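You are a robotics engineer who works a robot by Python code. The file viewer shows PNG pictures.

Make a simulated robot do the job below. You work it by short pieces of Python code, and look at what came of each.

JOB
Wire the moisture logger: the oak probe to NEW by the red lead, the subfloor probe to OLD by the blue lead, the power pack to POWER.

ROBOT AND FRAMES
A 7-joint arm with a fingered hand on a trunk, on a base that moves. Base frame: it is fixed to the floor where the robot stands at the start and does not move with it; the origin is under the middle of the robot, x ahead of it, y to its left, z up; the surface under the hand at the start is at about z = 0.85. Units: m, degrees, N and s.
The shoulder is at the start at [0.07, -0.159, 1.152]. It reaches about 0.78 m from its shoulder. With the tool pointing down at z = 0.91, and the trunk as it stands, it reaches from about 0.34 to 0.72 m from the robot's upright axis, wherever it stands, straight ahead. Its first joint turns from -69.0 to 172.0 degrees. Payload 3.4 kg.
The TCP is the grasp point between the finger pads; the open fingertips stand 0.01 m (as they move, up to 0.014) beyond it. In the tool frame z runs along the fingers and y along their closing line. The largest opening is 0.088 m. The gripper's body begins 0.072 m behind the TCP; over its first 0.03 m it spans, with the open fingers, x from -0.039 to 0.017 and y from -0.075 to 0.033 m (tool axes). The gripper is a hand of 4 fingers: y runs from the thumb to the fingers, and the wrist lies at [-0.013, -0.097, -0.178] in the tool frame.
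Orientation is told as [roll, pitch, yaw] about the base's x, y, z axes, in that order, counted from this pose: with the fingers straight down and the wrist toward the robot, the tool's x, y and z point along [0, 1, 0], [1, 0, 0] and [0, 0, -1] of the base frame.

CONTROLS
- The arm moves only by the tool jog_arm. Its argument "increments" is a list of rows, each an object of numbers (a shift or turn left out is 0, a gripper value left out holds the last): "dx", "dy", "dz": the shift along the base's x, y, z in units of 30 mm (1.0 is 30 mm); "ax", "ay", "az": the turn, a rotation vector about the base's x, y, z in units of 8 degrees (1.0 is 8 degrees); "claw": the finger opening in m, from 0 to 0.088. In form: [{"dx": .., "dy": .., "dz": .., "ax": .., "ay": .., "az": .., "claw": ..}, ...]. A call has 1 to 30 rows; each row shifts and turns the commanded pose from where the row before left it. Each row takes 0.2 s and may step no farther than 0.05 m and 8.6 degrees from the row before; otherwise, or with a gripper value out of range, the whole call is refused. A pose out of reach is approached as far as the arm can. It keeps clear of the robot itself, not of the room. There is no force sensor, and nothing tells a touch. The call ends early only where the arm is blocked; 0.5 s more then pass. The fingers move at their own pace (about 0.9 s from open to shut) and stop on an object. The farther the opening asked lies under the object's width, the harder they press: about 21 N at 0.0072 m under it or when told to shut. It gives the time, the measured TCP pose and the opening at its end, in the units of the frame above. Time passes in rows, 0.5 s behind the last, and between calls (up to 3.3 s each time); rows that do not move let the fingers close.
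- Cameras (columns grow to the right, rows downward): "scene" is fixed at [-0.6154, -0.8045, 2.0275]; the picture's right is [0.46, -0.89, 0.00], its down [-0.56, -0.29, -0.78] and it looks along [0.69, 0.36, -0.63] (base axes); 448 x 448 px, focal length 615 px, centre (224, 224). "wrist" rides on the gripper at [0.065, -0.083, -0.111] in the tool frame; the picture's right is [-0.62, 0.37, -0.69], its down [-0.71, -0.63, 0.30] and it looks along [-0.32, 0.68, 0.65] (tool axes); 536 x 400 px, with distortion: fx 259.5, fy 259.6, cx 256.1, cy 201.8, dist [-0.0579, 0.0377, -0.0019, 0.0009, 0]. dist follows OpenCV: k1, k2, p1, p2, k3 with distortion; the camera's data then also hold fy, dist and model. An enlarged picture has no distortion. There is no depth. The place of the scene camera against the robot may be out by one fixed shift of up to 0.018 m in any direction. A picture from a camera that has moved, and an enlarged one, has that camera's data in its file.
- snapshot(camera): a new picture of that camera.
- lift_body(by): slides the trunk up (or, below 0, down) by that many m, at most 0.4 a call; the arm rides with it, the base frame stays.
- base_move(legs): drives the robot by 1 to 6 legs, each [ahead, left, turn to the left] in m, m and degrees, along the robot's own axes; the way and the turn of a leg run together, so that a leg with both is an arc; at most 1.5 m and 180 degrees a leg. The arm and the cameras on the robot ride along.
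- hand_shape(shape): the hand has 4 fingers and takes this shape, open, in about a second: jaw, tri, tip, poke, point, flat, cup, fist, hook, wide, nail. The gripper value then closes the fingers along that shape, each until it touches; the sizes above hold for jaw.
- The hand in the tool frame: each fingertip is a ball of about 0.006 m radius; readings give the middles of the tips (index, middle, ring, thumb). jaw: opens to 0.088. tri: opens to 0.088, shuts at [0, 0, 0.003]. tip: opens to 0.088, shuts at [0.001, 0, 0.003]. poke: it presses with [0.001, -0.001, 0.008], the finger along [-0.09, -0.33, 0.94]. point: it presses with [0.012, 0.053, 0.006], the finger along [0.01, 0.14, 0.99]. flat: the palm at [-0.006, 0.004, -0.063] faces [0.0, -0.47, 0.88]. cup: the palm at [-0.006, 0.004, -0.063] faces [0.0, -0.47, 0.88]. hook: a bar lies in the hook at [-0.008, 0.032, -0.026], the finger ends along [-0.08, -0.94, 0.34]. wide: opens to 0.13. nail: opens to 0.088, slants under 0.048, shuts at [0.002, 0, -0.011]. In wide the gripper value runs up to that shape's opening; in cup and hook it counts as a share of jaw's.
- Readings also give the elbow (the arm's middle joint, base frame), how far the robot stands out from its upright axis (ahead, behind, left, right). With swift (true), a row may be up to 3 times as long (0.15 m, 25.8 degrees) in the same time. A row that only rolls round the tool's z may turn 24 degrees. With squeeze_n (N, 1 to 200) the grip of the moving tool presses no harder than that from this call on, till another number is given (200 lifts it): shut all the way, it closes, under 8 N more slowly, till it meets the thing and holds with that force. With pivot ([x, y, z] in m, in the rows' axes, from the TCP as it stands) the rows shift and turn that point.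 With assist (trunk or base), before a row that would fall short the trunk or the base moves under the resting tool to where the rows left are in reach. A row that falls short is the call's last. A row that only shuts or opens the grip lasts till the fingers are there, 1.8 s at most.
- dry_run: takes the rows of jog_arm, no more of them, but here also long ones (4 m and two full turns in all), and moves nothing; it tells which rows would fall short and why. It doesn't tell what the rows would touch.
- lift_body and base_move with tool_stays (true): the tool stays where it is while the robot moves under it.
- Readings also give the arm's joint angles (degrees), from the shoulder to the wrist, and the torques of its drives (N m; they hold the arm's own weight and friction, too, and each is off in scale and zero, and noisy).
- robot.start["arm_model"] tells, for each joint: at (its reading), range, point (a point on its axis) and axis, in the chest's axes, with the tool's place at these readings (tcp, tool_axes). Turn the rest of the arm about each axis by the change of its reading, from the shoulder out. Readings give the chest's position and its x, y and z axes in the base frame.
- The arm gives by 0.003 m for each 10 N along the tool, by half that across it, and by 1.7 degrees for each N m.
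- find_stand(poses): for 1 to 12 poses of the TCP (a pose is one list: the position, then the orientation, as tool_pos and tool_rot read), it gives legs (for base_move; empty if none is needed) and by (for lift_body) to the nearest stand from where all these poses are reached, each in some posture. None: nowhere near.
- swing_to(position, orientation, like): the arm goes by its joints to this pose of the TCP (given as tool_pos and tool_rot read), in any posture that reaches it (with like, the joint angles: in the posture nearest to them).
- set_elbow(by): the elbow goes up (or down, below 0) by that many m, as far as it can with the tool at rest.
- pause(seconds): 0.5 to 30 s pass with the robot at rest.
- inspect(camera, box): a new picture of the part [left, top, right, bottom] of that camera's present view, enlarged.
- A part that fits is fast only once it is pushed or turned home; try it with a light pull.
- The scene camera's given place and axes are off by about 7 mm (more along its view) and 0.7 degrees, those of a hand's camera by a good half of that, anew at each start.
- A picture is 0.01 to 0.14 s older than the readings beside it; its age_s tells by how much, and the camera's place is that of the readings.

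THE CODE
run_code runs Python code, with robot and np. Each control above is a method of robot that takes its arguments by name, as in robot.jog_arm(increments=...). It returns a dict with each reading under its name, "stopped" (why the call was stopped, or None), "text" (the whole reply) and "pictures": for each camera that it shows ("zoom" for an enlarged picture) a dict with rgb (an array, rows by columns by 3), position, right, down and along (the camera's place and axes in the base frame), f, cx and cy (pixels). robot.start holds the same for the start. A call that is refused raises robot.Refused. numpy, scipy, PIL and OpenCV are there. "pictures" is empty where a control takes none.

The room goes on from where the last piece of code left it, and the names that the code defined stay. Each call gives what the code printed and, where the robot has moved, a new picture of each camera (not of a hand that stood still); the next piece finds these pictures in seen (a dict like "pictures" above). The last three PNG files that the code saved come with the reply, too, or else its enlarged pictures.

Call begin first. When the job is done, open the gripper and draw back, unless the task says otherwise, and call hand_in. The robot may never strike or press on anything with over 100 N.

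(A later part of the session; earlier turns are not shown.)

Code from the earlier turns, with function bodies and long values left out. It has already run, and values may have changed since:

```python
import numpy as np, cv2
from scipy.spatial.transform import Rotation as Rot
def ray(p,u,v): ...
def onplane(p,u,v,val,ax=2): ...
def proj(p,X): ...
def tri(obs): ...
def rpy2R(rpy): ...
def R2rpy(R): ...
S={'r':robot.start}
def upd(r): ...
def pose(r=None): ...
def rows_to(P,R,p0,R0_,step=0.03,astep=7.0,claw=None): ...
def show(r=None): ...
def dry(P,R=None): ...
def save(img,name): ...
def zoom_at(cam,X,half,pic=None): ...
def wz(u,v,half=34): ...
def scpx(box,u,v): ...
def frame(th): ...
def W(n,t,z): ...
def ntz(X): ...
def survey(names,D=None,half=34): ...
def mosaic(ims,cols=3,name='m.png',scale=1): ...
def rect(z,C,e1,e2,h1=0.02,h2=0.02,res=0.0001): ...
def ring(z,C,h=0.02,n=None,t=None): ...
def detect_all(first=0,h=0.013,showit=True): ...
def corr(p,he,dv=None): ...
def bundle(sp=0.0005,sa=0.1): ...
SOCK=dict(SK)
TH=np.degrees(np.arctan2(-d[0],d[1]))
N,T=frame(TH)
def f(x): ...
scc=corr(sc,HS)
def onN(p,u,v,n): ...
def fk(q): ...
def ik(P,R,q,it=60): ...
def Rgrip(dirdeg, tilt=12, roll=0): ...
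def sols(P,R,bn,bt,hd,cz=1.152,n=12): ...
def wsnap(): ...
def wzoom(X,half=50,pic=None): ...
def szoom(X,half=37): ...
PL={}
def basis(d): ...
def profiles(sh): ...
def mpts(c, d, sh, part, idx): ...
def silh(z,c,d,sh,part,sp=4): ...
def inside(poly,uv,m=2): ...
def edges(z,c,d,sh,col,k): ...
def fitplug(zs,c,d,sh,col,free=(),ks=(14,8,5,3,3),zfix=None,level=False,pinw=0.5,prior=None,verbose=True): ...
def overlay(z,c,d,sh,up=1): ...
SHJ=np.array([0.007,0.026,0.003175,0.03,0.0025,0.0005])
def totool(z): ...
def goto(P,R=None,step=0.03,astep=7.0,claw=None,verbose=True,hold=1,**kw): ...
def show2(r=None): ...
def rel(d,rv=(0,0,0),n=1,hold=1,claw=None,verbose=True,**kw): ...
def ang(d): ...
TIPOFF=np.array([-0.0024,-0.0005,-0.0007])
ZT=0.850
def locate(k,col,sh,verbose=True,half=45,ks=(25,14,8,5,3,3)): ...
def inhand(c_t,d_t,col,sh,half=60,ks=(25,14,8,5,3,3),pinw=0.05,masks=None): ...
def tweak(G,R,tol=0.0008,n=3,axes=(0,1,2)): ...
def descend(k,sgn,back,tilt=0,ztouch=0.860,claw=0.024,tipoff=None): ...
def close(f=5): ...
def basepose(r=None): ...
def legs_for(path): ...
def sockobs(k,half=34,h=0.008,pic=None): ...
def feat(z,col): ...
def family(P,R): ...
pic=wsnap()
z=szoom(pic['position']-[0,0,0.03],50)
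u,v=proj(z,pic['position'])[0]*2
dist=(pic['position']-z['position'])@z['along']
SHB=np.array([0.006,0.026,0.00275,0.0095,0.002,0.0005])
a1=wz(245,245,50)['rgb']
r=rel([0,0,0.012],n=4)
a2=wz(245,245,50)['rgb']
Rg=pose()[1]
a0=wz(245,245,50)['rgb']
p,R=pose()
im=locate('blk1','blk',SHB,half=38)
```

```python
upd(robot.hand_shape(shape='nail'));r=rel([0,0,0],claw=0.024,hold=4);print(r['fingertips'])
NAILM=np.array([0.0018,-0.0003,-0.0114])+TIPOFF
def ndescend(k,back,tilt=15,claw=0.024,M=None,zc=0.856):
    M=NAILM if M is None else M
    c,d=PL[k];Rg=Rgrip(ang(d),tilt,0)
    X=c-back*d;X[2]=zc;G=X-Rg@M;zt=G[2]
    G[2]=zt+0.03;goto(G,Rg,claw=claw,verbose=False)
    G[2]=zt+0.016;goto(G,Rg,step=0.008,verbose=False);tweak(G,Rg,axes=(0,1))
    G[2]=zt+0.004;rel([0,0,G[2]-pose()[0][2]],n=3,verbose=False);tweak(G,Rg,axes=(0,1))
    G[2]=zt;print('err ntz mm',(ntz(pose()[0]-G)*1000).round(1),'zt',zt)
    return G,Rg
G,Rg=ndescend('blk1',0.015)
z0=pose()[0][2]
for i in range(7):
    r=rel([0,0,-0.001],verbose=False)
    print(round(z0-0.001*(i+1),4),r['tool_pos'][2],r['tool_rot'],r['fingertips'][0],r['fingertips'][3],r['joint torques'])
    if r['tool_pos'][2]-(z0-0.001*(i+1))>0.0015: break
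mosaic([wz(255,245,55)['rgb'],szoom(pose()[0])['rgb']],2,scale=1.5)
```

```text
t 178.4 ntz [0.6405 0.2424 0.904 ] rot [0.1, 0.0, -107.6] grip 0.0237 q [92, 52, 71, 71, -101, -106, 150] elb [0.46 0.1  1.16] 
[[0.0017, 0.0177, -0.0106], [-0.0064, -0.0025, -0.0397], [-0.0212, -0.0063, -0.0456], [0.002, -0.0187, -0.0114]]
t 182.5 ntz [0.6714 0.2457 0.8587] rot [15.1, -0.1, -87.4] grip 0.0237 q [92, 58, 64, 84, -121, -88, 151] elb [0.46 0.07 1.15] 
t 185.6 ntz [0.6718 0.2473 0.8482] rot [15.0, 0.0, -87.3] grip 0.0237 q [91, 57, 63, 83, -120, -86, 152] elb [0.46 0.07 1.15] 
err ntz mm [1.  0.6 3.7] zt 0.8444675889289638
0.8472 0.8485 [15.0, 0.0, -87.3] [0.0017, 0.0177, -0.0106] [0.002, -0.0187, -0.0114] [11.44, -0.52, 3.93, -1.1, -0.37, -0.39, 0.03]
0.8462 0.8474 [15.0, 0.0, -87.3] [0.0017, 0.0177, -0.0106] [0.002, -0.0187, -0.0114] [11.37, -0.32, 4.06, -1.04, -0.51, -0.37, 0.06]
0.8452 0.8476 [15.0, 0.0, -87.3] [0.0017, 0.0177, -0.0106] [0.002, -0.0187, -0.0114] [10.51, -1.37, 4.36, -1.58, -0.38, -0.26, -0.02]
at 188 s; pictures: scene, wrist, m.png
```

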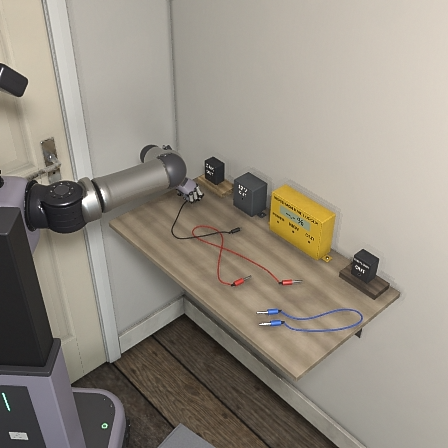

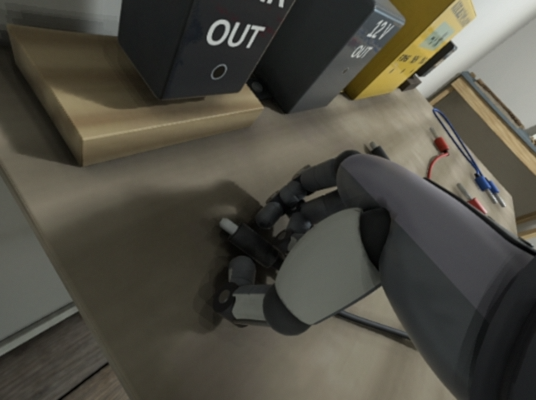

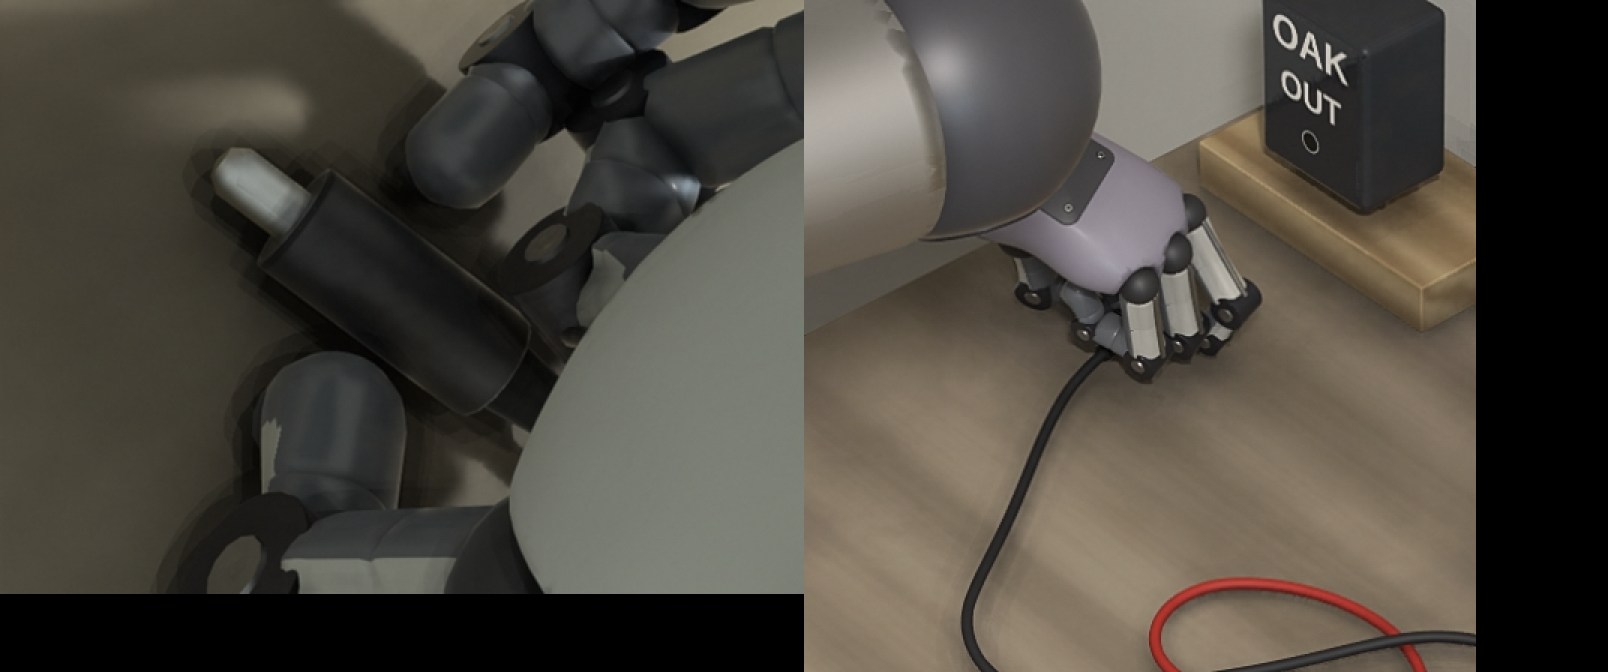

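```python
close(5);a1=wz(255,245,55)['rgb']
r=rel([0,0,0.012],n=3);print(r['fingertips']);a2=wz(255,245,55)['rgb']
mosaic([a1,a2,szoom(pose()[0])['rgb']],3)
```

```text
closed 0.006 [[0.0025, 0.0061, -0.0104], [-0.0066, -0.0027, -0.045], [-0.0216, -0.0061, -0.0511], [0.0021, -0.0128, -0.0125]] [0.6704 0.2479 0.8476]
t 190.2 ntz [0.6707 0.2486 0.8579] rot [15.0, 0.0, -87.3] grip 0.0059 q [94, 58, 62, 85, -119, -88, 151] elb [0.46 0.07 1.14] 
[[0.0025, 0.0061, -0.0104], [-0.0069, -0.0033, -0.0472], [-0.0208, -0.005, -0.0529], [0.0021, -0.0128, -0.0125]]
at 190 s; pictures: scene, wrist, m.png
```

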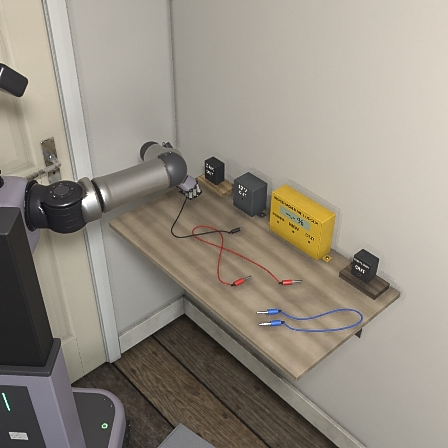

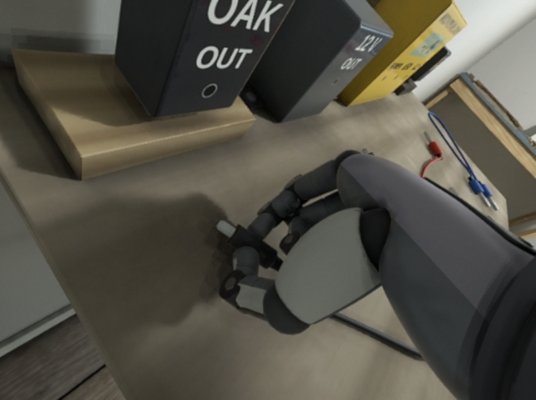

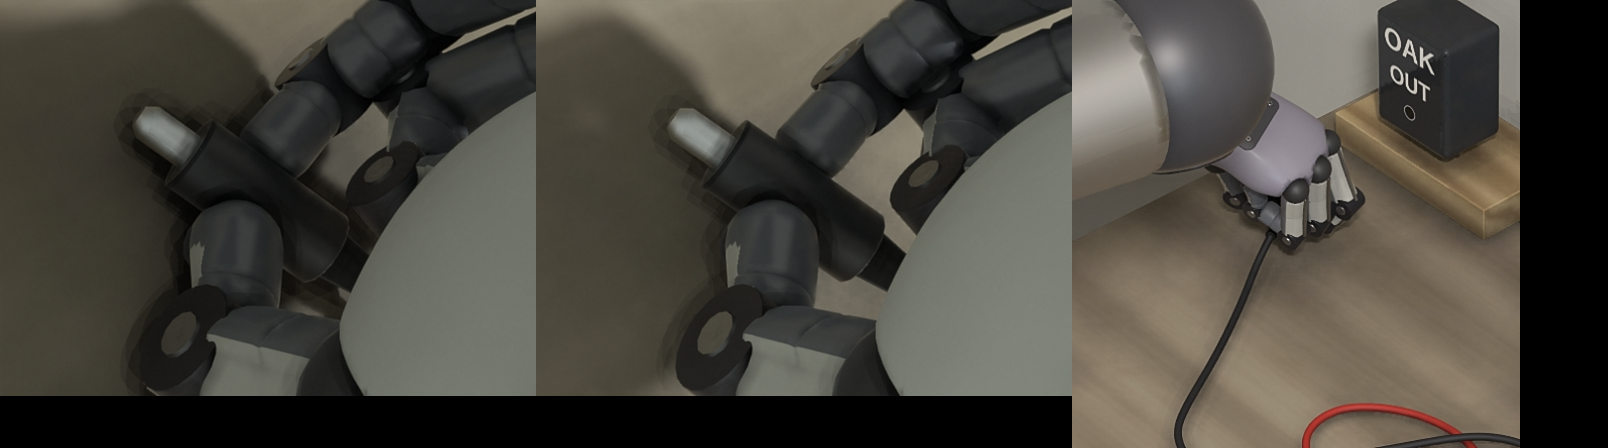

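```python
a_=np.radians(15);d0=np.array([np.cos(a_),0,np.sin(a_)])
ct,dt,z=inhand(NAILM+0.014*d0,d0,'blk',SHB,half=45,pinw=0.3);ims=[overlay(z,ct,dt,SHB)]
Rg=Rgrip(TH+5,15,0)
goto(W(0.665,0.21,0.872),Rg,step=0.012,astep=5)
goto(W(0.665,0.125,0.868),Rg,step=0.015)
goto(W(0.665,0.125,0.853),Rg,step=0.006)
ct,dt,z=inhand(ct,dt,'blk',SHB,half=45,pinw=0.3);ims.append(overlay(z,ct,dt,SHB))
for f_ in [10,16,21]:
    r=upd(robot.jog_arm(increments=[{'claw':0.0},{'dx':0.0},{'dx':0.0}],squeeze_n=f_));print(f_,r['grip_width'],r['fingertips'])
    ct,dt,z=inhand(ct,dt,'blk',SHB,half=45,pinw=0.3);ims.append(overlay(z,ct,dt,SHB))
mosaic(ims,3)
```

```text
rms 0.47 n 113
in hand c [ 9.725   0.8741 -3.438 ] d [ 0.9827 -0.0723  0.1703] tip [19.061   0.1869 -1.8205]
t 191.7 ntz [0.6651 0.2086 0.8728] rot [15.1, 0.0, -104.9] grip 0.0062 q [95, 59, 62, 82, -112, -95, 160] elb [0.46 0.07 1.15] 
t 193.4 ntz [0.6655 0.1241 0.8668] rot [15.1, 0.0, -104.8] grip 0.0062 q [99, 74, 58, 90, -119, -92, 156] elb [ 0.44 -0.    1.15] 
t 194.5 ntz [0.6653 0.125  0.8533] rot [15.1, -0.1, -104.8] grip 0.0062 q [98, 73, 57, 90, -118, -91, 158] elb [0.44 0.   1.15] 
rms 0.49 n 125
in hand c [10.0281  0.2831 -4.9493] d [ 0.9707 -0.0507  0.2348] tip [19.25   -0.1981 -2.7188]
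10 0.0057 [[0.0039, 0.0075, -0.0114], [-0.0065, -0.0022, -0.0488], [-0.0206, -0.003, -0.0546], [0.0009, -0.0118, -0.0128]]
rms 0.52 n 115
in hand c [11.7859 -3.0827 -8.2633] d [ 0.9769 -0.1315  0.1682] tip [21.0668 -4.3322 -6.6651]
16 0.004 [[0.0038, 0.0059, -0.0106], [-0.0065, -0.0022, -0.0488], [-0.0206, -0.003, -0.0546], [0.0019, -0.0122, -0.0117]]
rms 0.42 n 106
in hand c [ 9.2675 -0.4515 -5.7696] d [ 0.9837 -0.1187  0.1352] tip [18.6125 -1.5789 -4.4851]
21 0.004 [[0.0038, 0.0059, -0.0106], [-0.0065, -0.0022, -0.0488], [-0.0206, -0.003, -0.0546], [0.0019, -0.0122, -0.0117]]
rms 0.45 n 119
in hand c [ 9.7995  0.4157 -5.2974] d [ 0.9791 -0.0445  0.1987] tip [19.1005 -0.0071 -3.41  ]
at 197 s; pictures: scene, wrist, m.png
```

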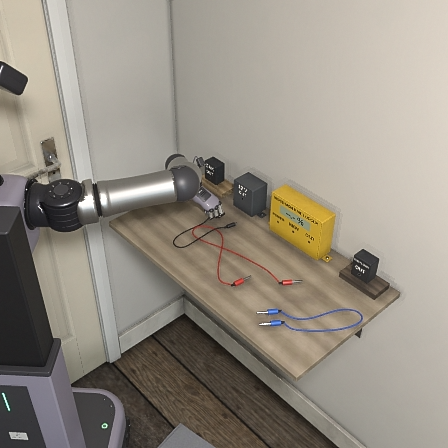

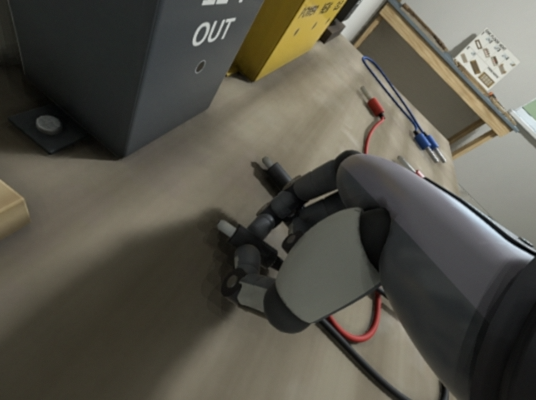

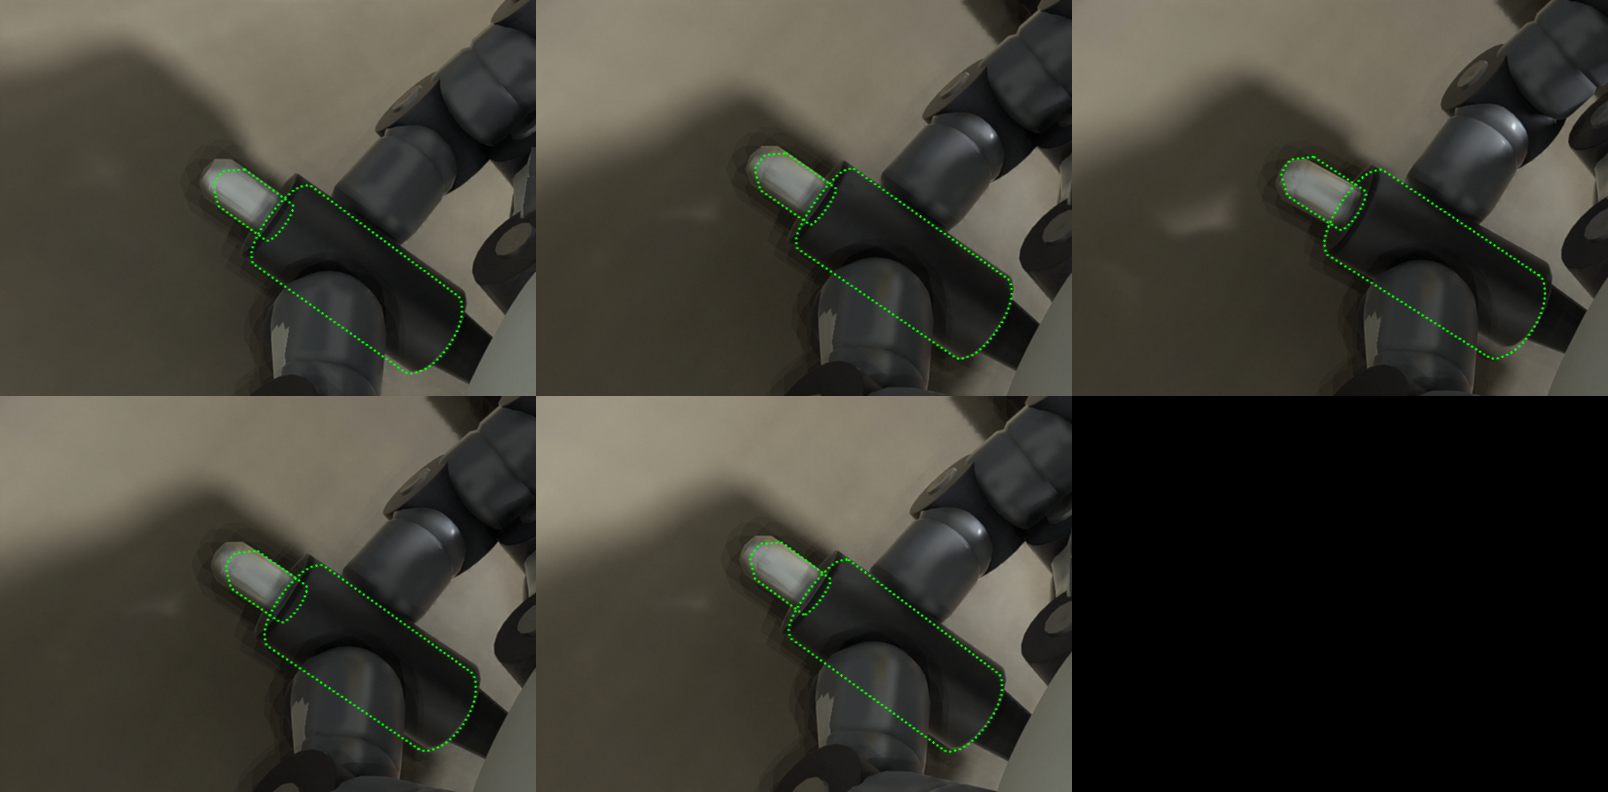

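```python
rel([0,0,0.008],n=2,hold=4);a1=wz(255,245,45)['rgb'];print(S['r']['fingertips'])
upd(robot.jog_arm(increments=[{'claw':0.0}],squeeze_n=6))
rel([0,0,0.8482-pose()[0][2]],n=4)
p,R=pose();PL['blk1']=(p+R@np.array([0.012,-0.002,-0.007]),frame(TH+2)[0])
rel([0,0,0],claw=0.026,hold=4);a2=wz(255,245,45)['rgb']
rel([0,0,0.05],n=5)
PL['red1']=(onplane(scc,243.5,280,0.857),frame(-15)[0]);print(ntz(PL['red1'][0]))
goto(W(0.50,-0.12,0.91),Rgrip(-20,15,0))
mosaic([a1,a2],2)
```

```text
t 198.3 ntz [0.6639 0.1254 0.8628] rot [15.0, -0.2, -104.9] grip 0.0038 q [99, 73, 58, 90, -118, -92, 157] elb [ 0.44 -0.    1.15] 
[[0.0038, 0.0059, -0.0106], [-0.0065, -0.0022, -0.0488], [-0.0206, -0.003, -0.0546], [0.0019, -0.0122, -0.0117]]
t 201.2 ntz [0.6661 0.1259 0.8467] rot [15.1, -0.2, -104.9] grip 0.0044 q [97, 72, 56, 89, -118, -89, 158] elb [0.44 0.01 1.15] 
t 203.1 ntz [0.6659 0.1257 0.846 ] rot [15.0, -0.2, -104.9] grip 0.0268 q [97, 72, 56, 89, -118, -89, 158] elb [0.44 0.01 1.15] 
t 204.6 ntz [0.6643 0.1269 0.8942] rot [15.1, -0.1, -104.7] grip 0.0268 q [104, 75, 58, 93, -118, -96, 155] elb [ 0.44 -0.01  1.16] 
[ 0.5345 -0.135   0.857 ]
t 207.9 ntz [ 0.5043 -0.1171  0.9135] rot [14.6, 0.2, -109.8] grip 0.0268 q [91, 137, 76, 128, -136, -94, 134] elb [ 0.2  -0.17  1.14]
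at 208 s; pictures: scene, wrist, m.png
```

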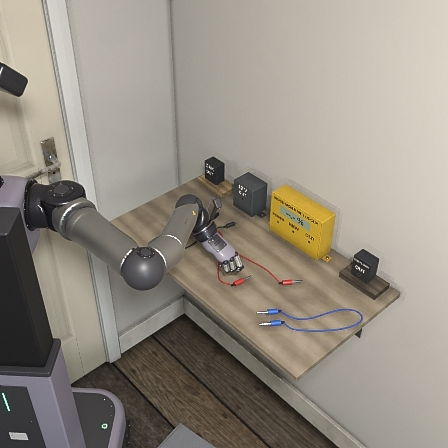

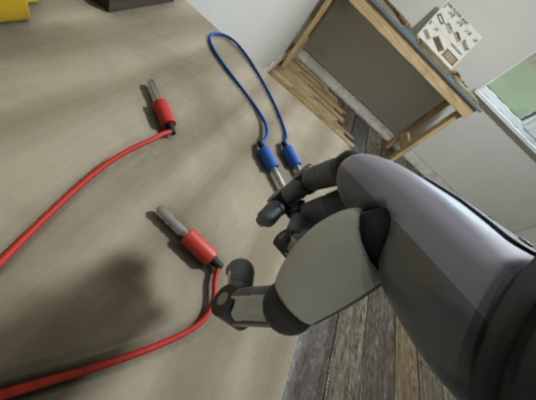

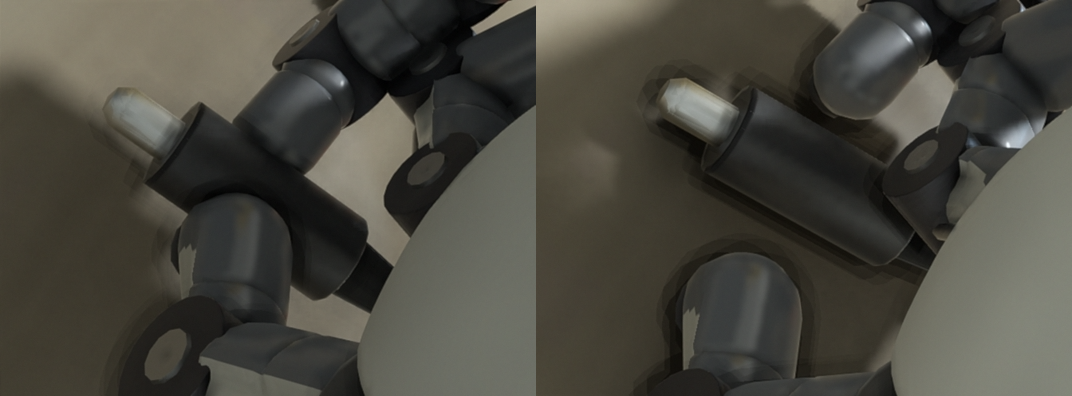

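```python
pic=wsnap()
def seed(k,pic,front,tip,rb):
    c=onplane(pic,*front,ZT+rb);t_=onplane(pic,*tip,ZT+rb);d=t_-c;PL[k]=(c,d/np.linalg.norm(d))
seed('red1',pic,(187,237),(159,208),0.007)
im=locate('red1','red',SHJ)
def topview(pic,C,h=0.1,z=ZT+0.003):
    C=np.array(C);C[2]=z
    im,X=rect(pic,C,-T,-N,h,h,h/200)
    for g in range(0,401,int(0.02/(h/200))):
        im[g,::4]=255;im[::4,g]=255
    return im
mosaic([im,topview(pic,PL['red1'][0])],2)
```

```text
rms 0.41 n 231
red1 [ 0.5309 -0.1342  0.857 ] -28.3 moved [ 0.0009 -0.0012  0.    ]
at 208 s; pictures: m.png
```

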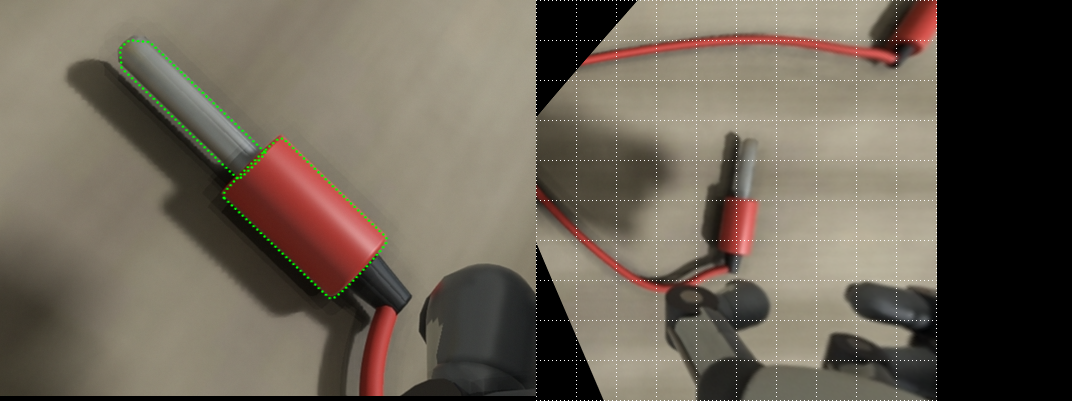

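```python
G,Rg=ndescend('red1',0.016,tilt=10,claw=0.026)
rel([0,0,G[2]-pose()[0][2]],n=3)
a0=wz(255,245,55)['rgb'];close(5);a1=wz(255,245,55)['rgb']
r=rel([0,0,0.008],n=2);print(r['fingertips']);a2=wz(255,245,55)['rgb']
mosaic([a0,a1,a2],3)
```

```text
t 211.4 ntz [ 0.5165 -0.1345  0.8577] rot [10.1, 0.0, -118.6] grip 0.0268 q [94, 128, 66, 115, -134, -93, 141] elb [ 0.24 -0.16  1.13] 
t 213.4 ntz [ 0.5181 -0.1328  0.8496] rot [9.8, 0.3, -118.2] grip 0.0268 q [94, 127, 64, 114, -134, -91, 141] elb [ 0.25 -0.16  1.13] 
err ntz mm [0.5 0.2 5.4] zt 0.8441880150951524
t 214.3 ntz [ 0.5162 -0.1333  0.8454] rot [9.7, 0.3, -118.1] grip 0.0269 q [94, 127, 64, 114, -134, -91, 142] elb [ 0.25 -0.16  1.13] 
closed 0.0157 [[0.0031, 0.0121, -0.0109], [-0.0069, -0.0035, -0.0397], [-0.0199, -0.006, -0.0471], [0.0027, -0.0142, -0.0119]] [ 0.5158 -0.1335  0.8454]
t 216.4 ntz [ 0.5164 -0.1336  0.8502] rot [9.6, 0.3, -118.3] grip 0.0089 q [94, 127, 65, 114, -134, -92, 141] elb [ 0.24 -0.16  1.13] 
[[0.003, 0.0099, -0.0099], [-0.007, -0.0034, -0.0463], [-0.0204, -0.0048, -0.0531], [0.002, -0.0122, -0.0119]]
at 216 s; pictures: scene, wrist, m.png
```

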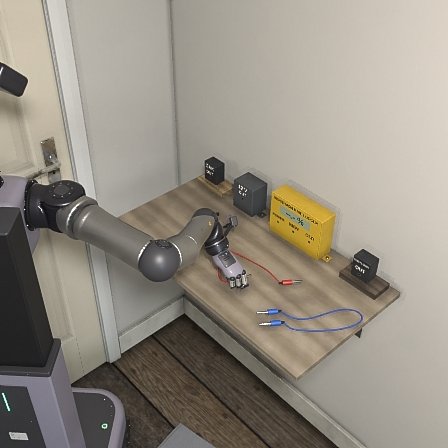

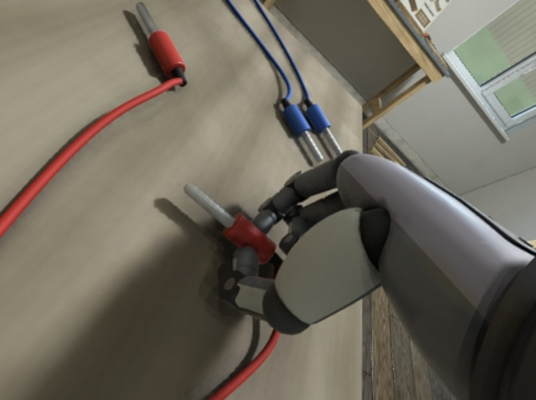

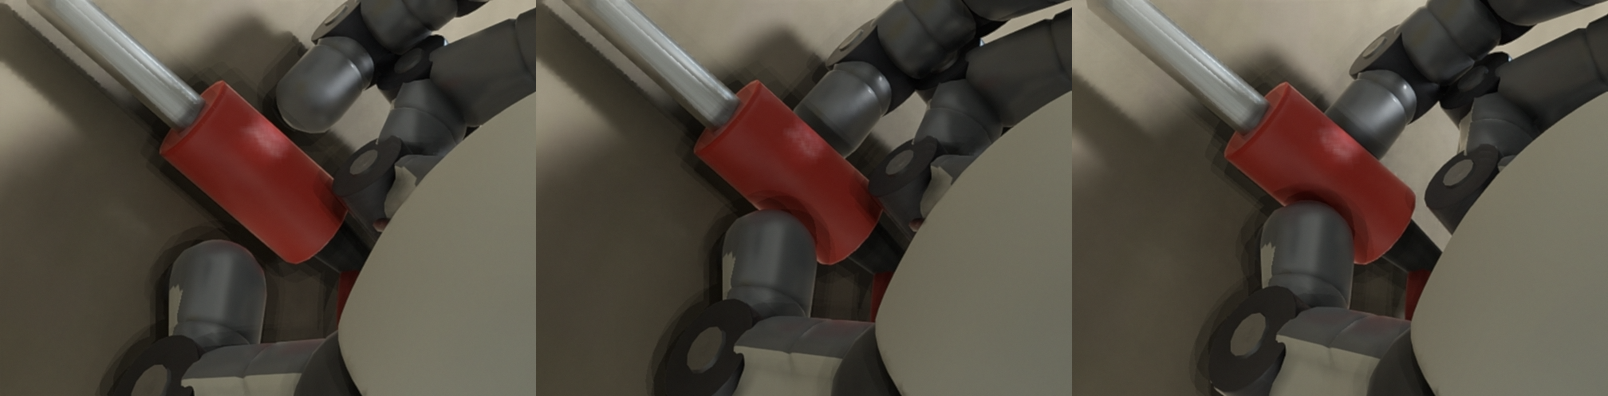

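```python
r=upd(robot.jog_arm(increments=[{'claw':0.0},{'dx':0.0},{'dx':0.0}],squeeze_n=14));print(r['grip_width'],r['fingertips'])
rel([0,0,0.05],n=6)
a_=np.radians(10);d0=np.array([np.cos(a_),0,np.sin(a_)])
ct,dt,z=inhand(NAILM+0.016*d0+[0,0,0.002],d0,'red',SHJ,half=62,pinw=0.3)
p,R=pose();zs_=szoom(p)
im=overlay(z,ct,dt,SHJ,2)
mosaic([im,overlay(zs_,p+R@ct,R@dt,SHJ,2)],2)
```

```text
0.0087 [[0.0048, 0.0086, -0.0115], [-0.0071, -0.0015, -0.0481], [-0.0213, -0.0044, -0.0547], [0.0021, -0.0116, -0.012]]
t 218.9 ntz [ 0.516  -0.134   0.9004] rot [9.8, 0.4, -118.2] grip 0.0084 q [92, 130, 75, 118, -130, -98, 136] elb [ 0.23 -0.17  1.14] 
rms 0.45 n 220
in hand c [ 16.3951  -2.0045 -10.0141] d [ 0.9774 -0.1166  0.1764] tip [45.7168 -5.5035 -4.7233]
at 219 s; pictures: scene, wrist
```

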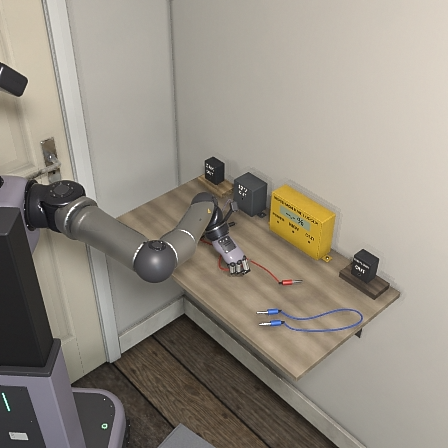

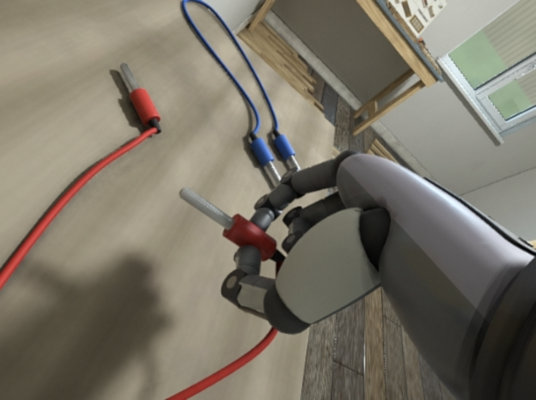

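View /workdir/runs/start0/m.png

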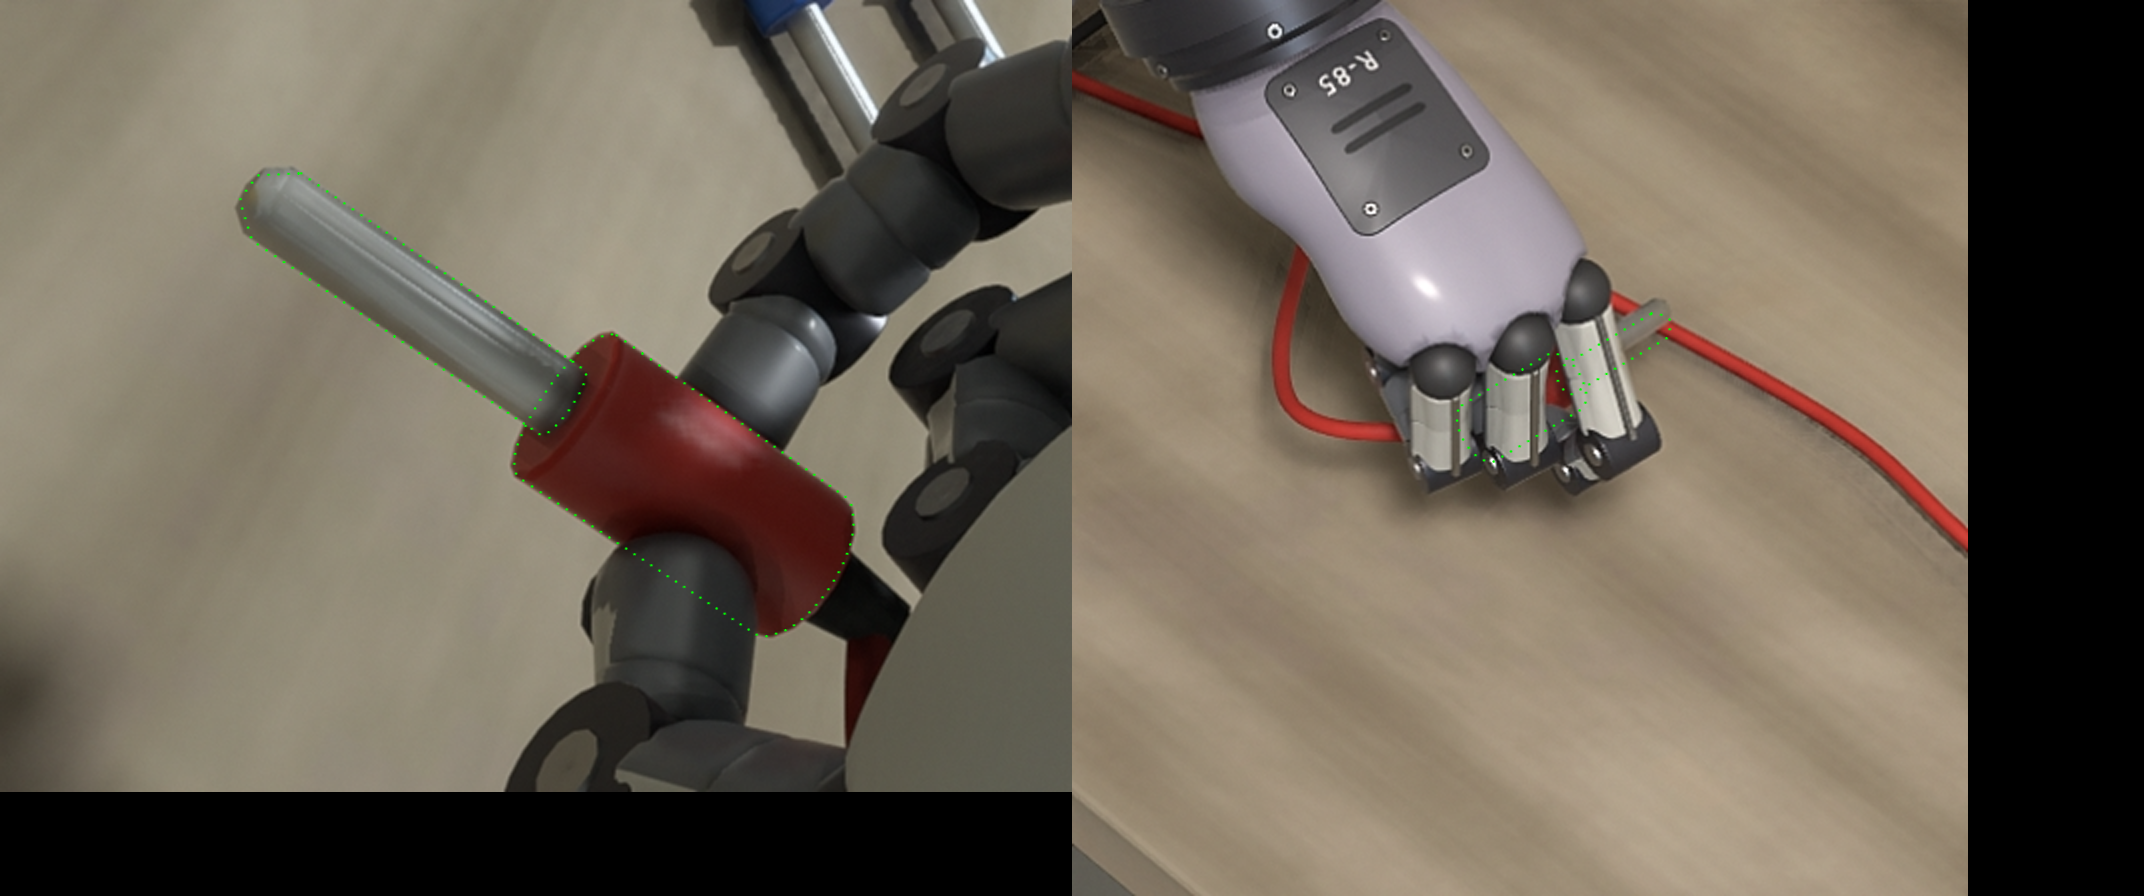

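```python
def Rins(dt,roll=0,tilt=10,axis=None):
    axis=N if axis is None else axis
    R=Rgrip(TH,tilt,roll);v=R@dt;w=np.cross(v,axis);a=np.arctan2(np.linalg.norm(w),v@axis)
    return Rot.from_rotvec(w/max(np.linalg.norm(w),1e-9)*a).as_matrix()@R
def Pins(k,ct,dt,sh,gap,R,off=(0,0,0)):
    return SOCK[k]-N*gap+W(*off)-R@(ct+dt*sh[3])
Ri=Rins(dt);print(R2rpy(Ri),ntz(Pins('oak',ct,dt,SHJ,0.035,Ri)))
goto(W(0.53,-0.10,0.93),Ri,step=0.015)
goto(W(0.55,0.08,0.94),Ri,step=0.015)
a0=robot.inspect(camera='scene',box=[130,150,330,350])['pictures']['zoom']['rgb']
goto(W(0.58,0.235,0.93),Ri,step=0.015)
a1=robot.inspect(camera='scene',box=[130,150,330,350])['pictures']['zoom']['rgb']
mosaic([a0,a1],2,scale=1.5)
```

```text
[  10.2268    0.0133 -116.4656] [0.6632 0.2388 0.8887]
t 220.4 ntz [ 0.531  -0.1017  0.9312] rot [10.0, -0.5, -116.3] grip 0.0078 q [93, 126, 80, 120, -128, -105, 137] elb [ 0.25 -0.16  1.14] 
t 224.2 ntz [0.5493 0.0799 0.9399] rot [10.0, 0.3, -116.5] grip 0.008 q [95, 93, 76, 118, -112, -116, 167] elb [ 0.39 -0.08  1.16] 
t 225.0 ntz [0.5516 0.0939 0.9384] rot [10.0, 0.2, -116.5] grip 0.008 q [95, 91, 76, 117, -111, -116, 169] elb [ 0.4  -0.07  1.15]
at 225 s; pictures: scene, wrist, m.png
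```

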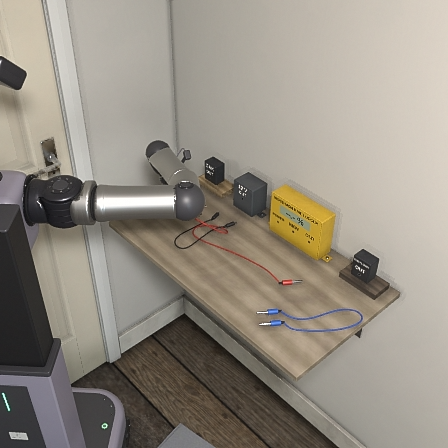

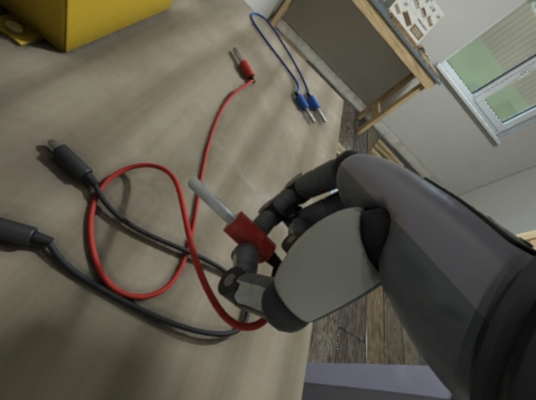

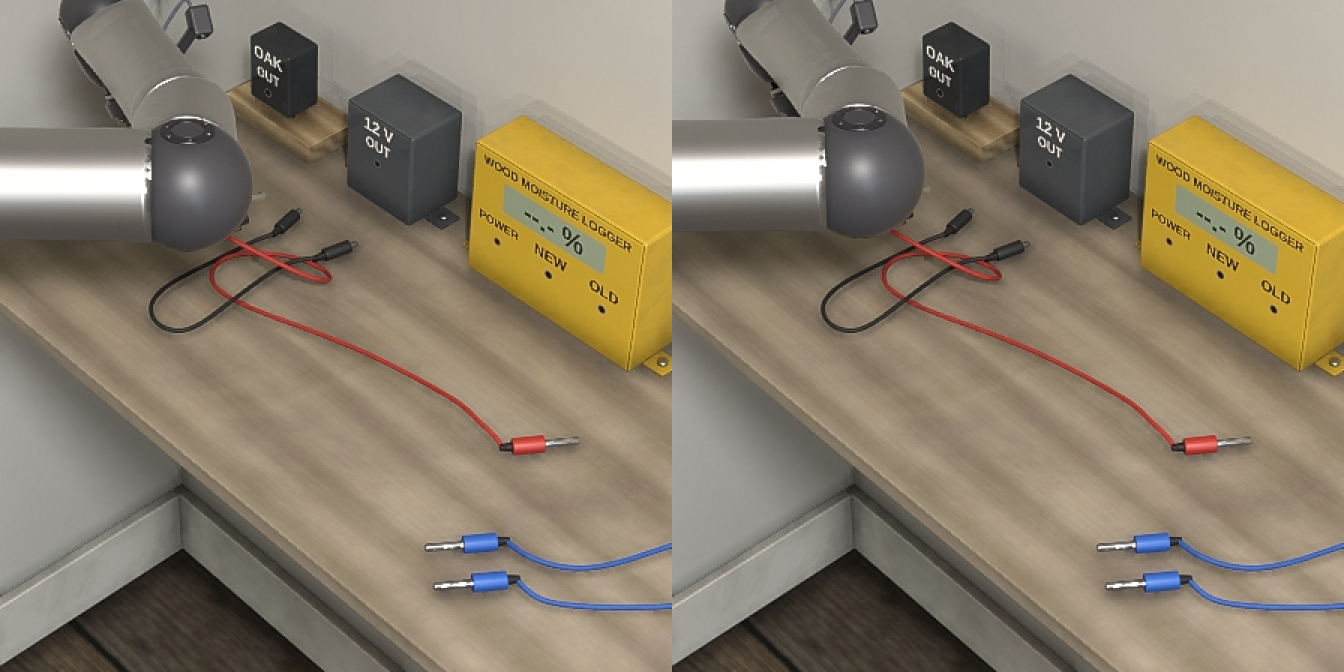

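```python
def sview(box=[130,150,330,350]): return robot.inspect(camera='scene',box=box)['pictures']['zoom']['rgb']
goto(W(0.58,-0.10,0.99),rpy2R([5,0,-90]),step=0.015,astep=4)
a0=sview()
goto(W(0.56,-0.28,1.02),rpy2R([5,0,-90]),step=0.012,astep=4)
a1=sview()
mosaic([a0,a1],2,scale=1.5)
```

```text
t 228.4 ntz [ 0.5805 -0.1006  0.9916] rot [5.4, 0.4, -90.0] grip 0.0079 q [94, 124, 88, 114, -129, -95, 104] elb [ 0.26 -0.16  1.16] 
t 232.7 ntz [ 0.5584 -0.2791  1.0204] rot [5.3, -0.3, -90.0] grip 0.0079 q [92, 135, 96, 91, -125, -81, 73] elb [ 0.21 -0.17  1.16]
at 233 s; pictures: scene, wrist, m.png
```

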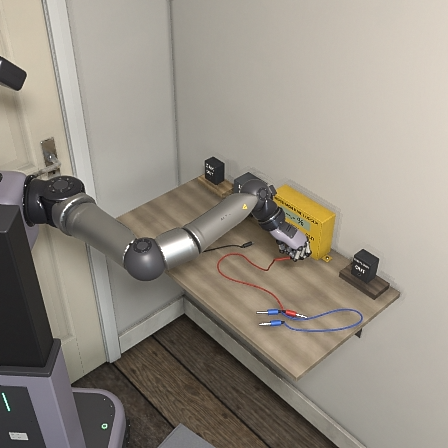

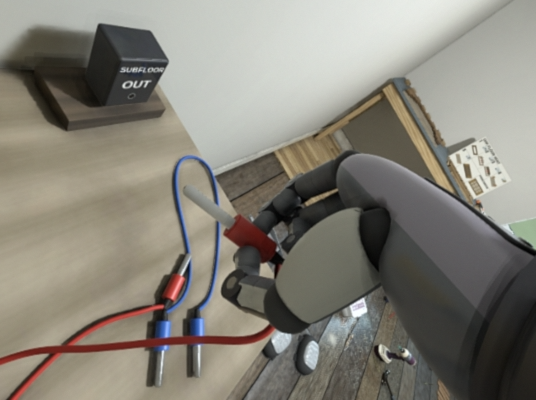

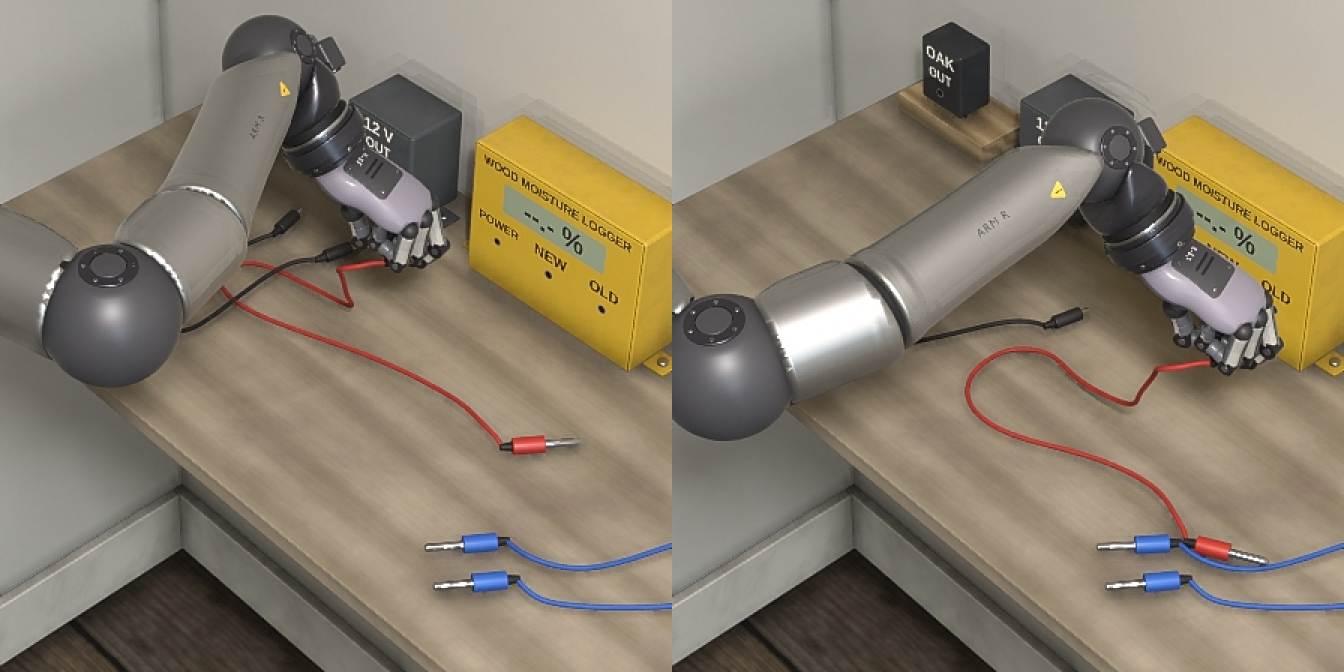

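```python
goto(W(0.55,-0.15,1.10),rpy2R([5,0,-65]),step=0.015,astep=4)
a0=sview([130,150,370,390])
goto(W(0.55,0.03,1.10),rpy2R([5,0,-55]),step=0.015,astep=4)
a1=sview([130,150,370,390])
goto(W(0.57,0.22,1.04),rpy2R([5,0,-55]),step=0.015,astep=4)
a2=sview([130,150,370,390])
mosaic([a0,a1,a2],3,scale=1.2)
```

```text
t 235.7 ntz [ 0.5507 -0.15    1.0976] rot [4.9, 0.2, -65.1] grip 0.008 q [91, 137, 112, 112, -114, -90, 62] elb [ 0.2  -0.17  1.17] 
t 238.9 ntz [0.5499 0.0291 1.1005] rot [4.9, 0.0, -55.1] grip 0.0079 q [89, 119, 117, 129, -111, -103, 83] elb [ 0.28 -0.15  1.17] 
t 242.9 ntz [0.5704 0.2203 1.0412] rot [4.9, 0.0, -55.0] grip 0.0079 q [83, 80, 110, 121, -121, -114, 111] elb [ 0.43 -0.03  1.16]
at 243 s; pictures: scene, wrist, m.png
```

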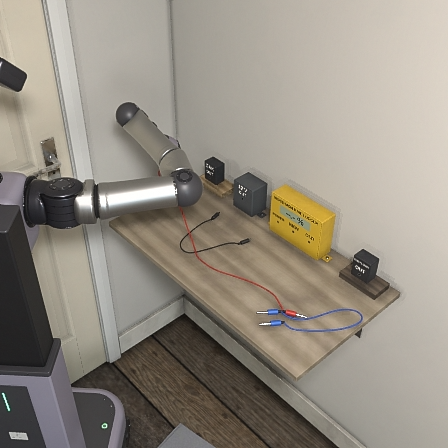

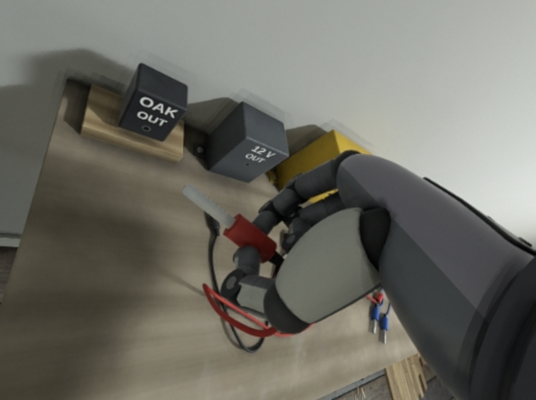

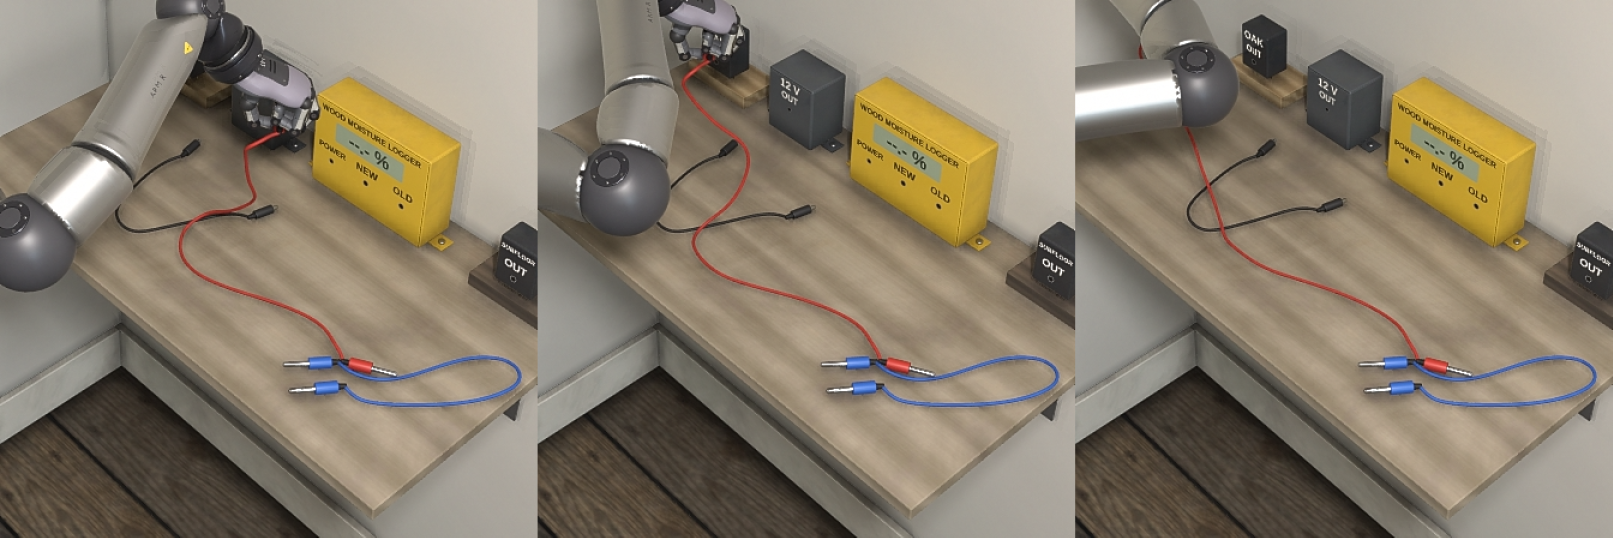

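```python
print(dry(W(0.64,0.26,1.14),rpy2R([5,0,-45])))
goto(W(0.64,0.26,1.14),rpy2R([5,0,-45]),step=0.012,astep=4)
a0=sview([130,150,370,390]);save(a0,'m.png')
```

```text
every row is in reach
fingertips at the last pose, as now bent (base frame): [[0.698, 0.023, 1.151], [0.681, 0.021, 1.188], [0.669, 0.012, 1.193], [0.683, 0.037, 1.152]]
t 245.7 ntz [0.6437 0.2597 1.1409] rot [5.1, -0.2, -44.7] grip 0.0079 q [103, 67, 104, 96, -123, -112, 86] elb [0.45 0.03 1.19]
at 246 s; pictures: scene, wrist, m.png
```

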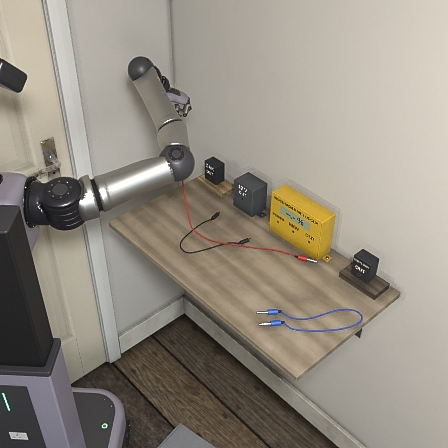

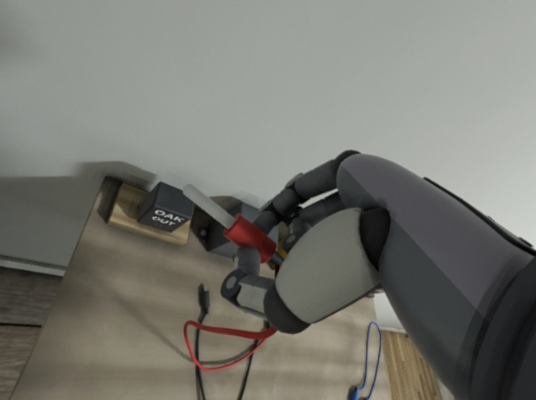

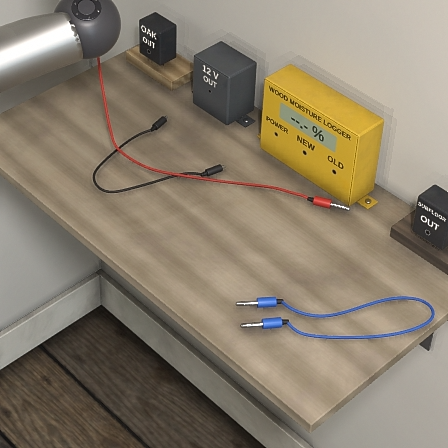

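```python
r=upd(robot.set_elbow(by=0.06));show2();print(r['text'][:150])
print(dry(W(0.50,0.22,1.08),rpy2R([5,0,-40])))
goto(W(0.50,0.22,1.08),rpy2R([5,0,-40]),step=0.012,astep=4)
a0=sview([130,150,370,390])
goto(W(0.54,0.24,0.95),rpy2R([5,0,-60]),step=0.012,astep=4)
a1=sview([130,150,370,390]);mosaic([a0,a1],2,scale=1.5)
```

```text
t 248.4 ntz [0.6429 0.2598 1.1409] rot [5.0, -0.3, -44.9] grip 0.0079 q [138, 65, 58, 96, -108, -99, 92] elb [0.42 0.01 1.25] 
time: 248.4
tool_pos: [0.6929, 0.027, 1.1409]
tool_rot: [5.0, -0.3, -44.9]
grip_width: 0.0079
shape: nail
fingertips: [[0.0031, 0.008, -0.0112], [-0.0
every row is in reach
fingertips at the last pose, as now bent (base frame): [[0.55, 0.035, 1.091], [0.534, 0.031, 1.128], [0.523, 0.021, 1.132], [0.534, 0.047, 1.092]]
t 251.6 ntz [0.4962 0.2196 1.0806] rot [5.0, 0.1, -40.1] grip 0.008 q [147, 85, 57, 137, -107, -113, 108] elb [ 0.4  -0.05  1.19] 
t 254.5 ntz [0.5402 0.2416 0.9502] rot [5.4, 0.3, -59.8] grip 0.0079 q [124, 72, 47, 125, -117, -99, 137] elb [ 0.44 -0.    1.2 ]
at 255 s; pictures: scene, wrist, m.png
```

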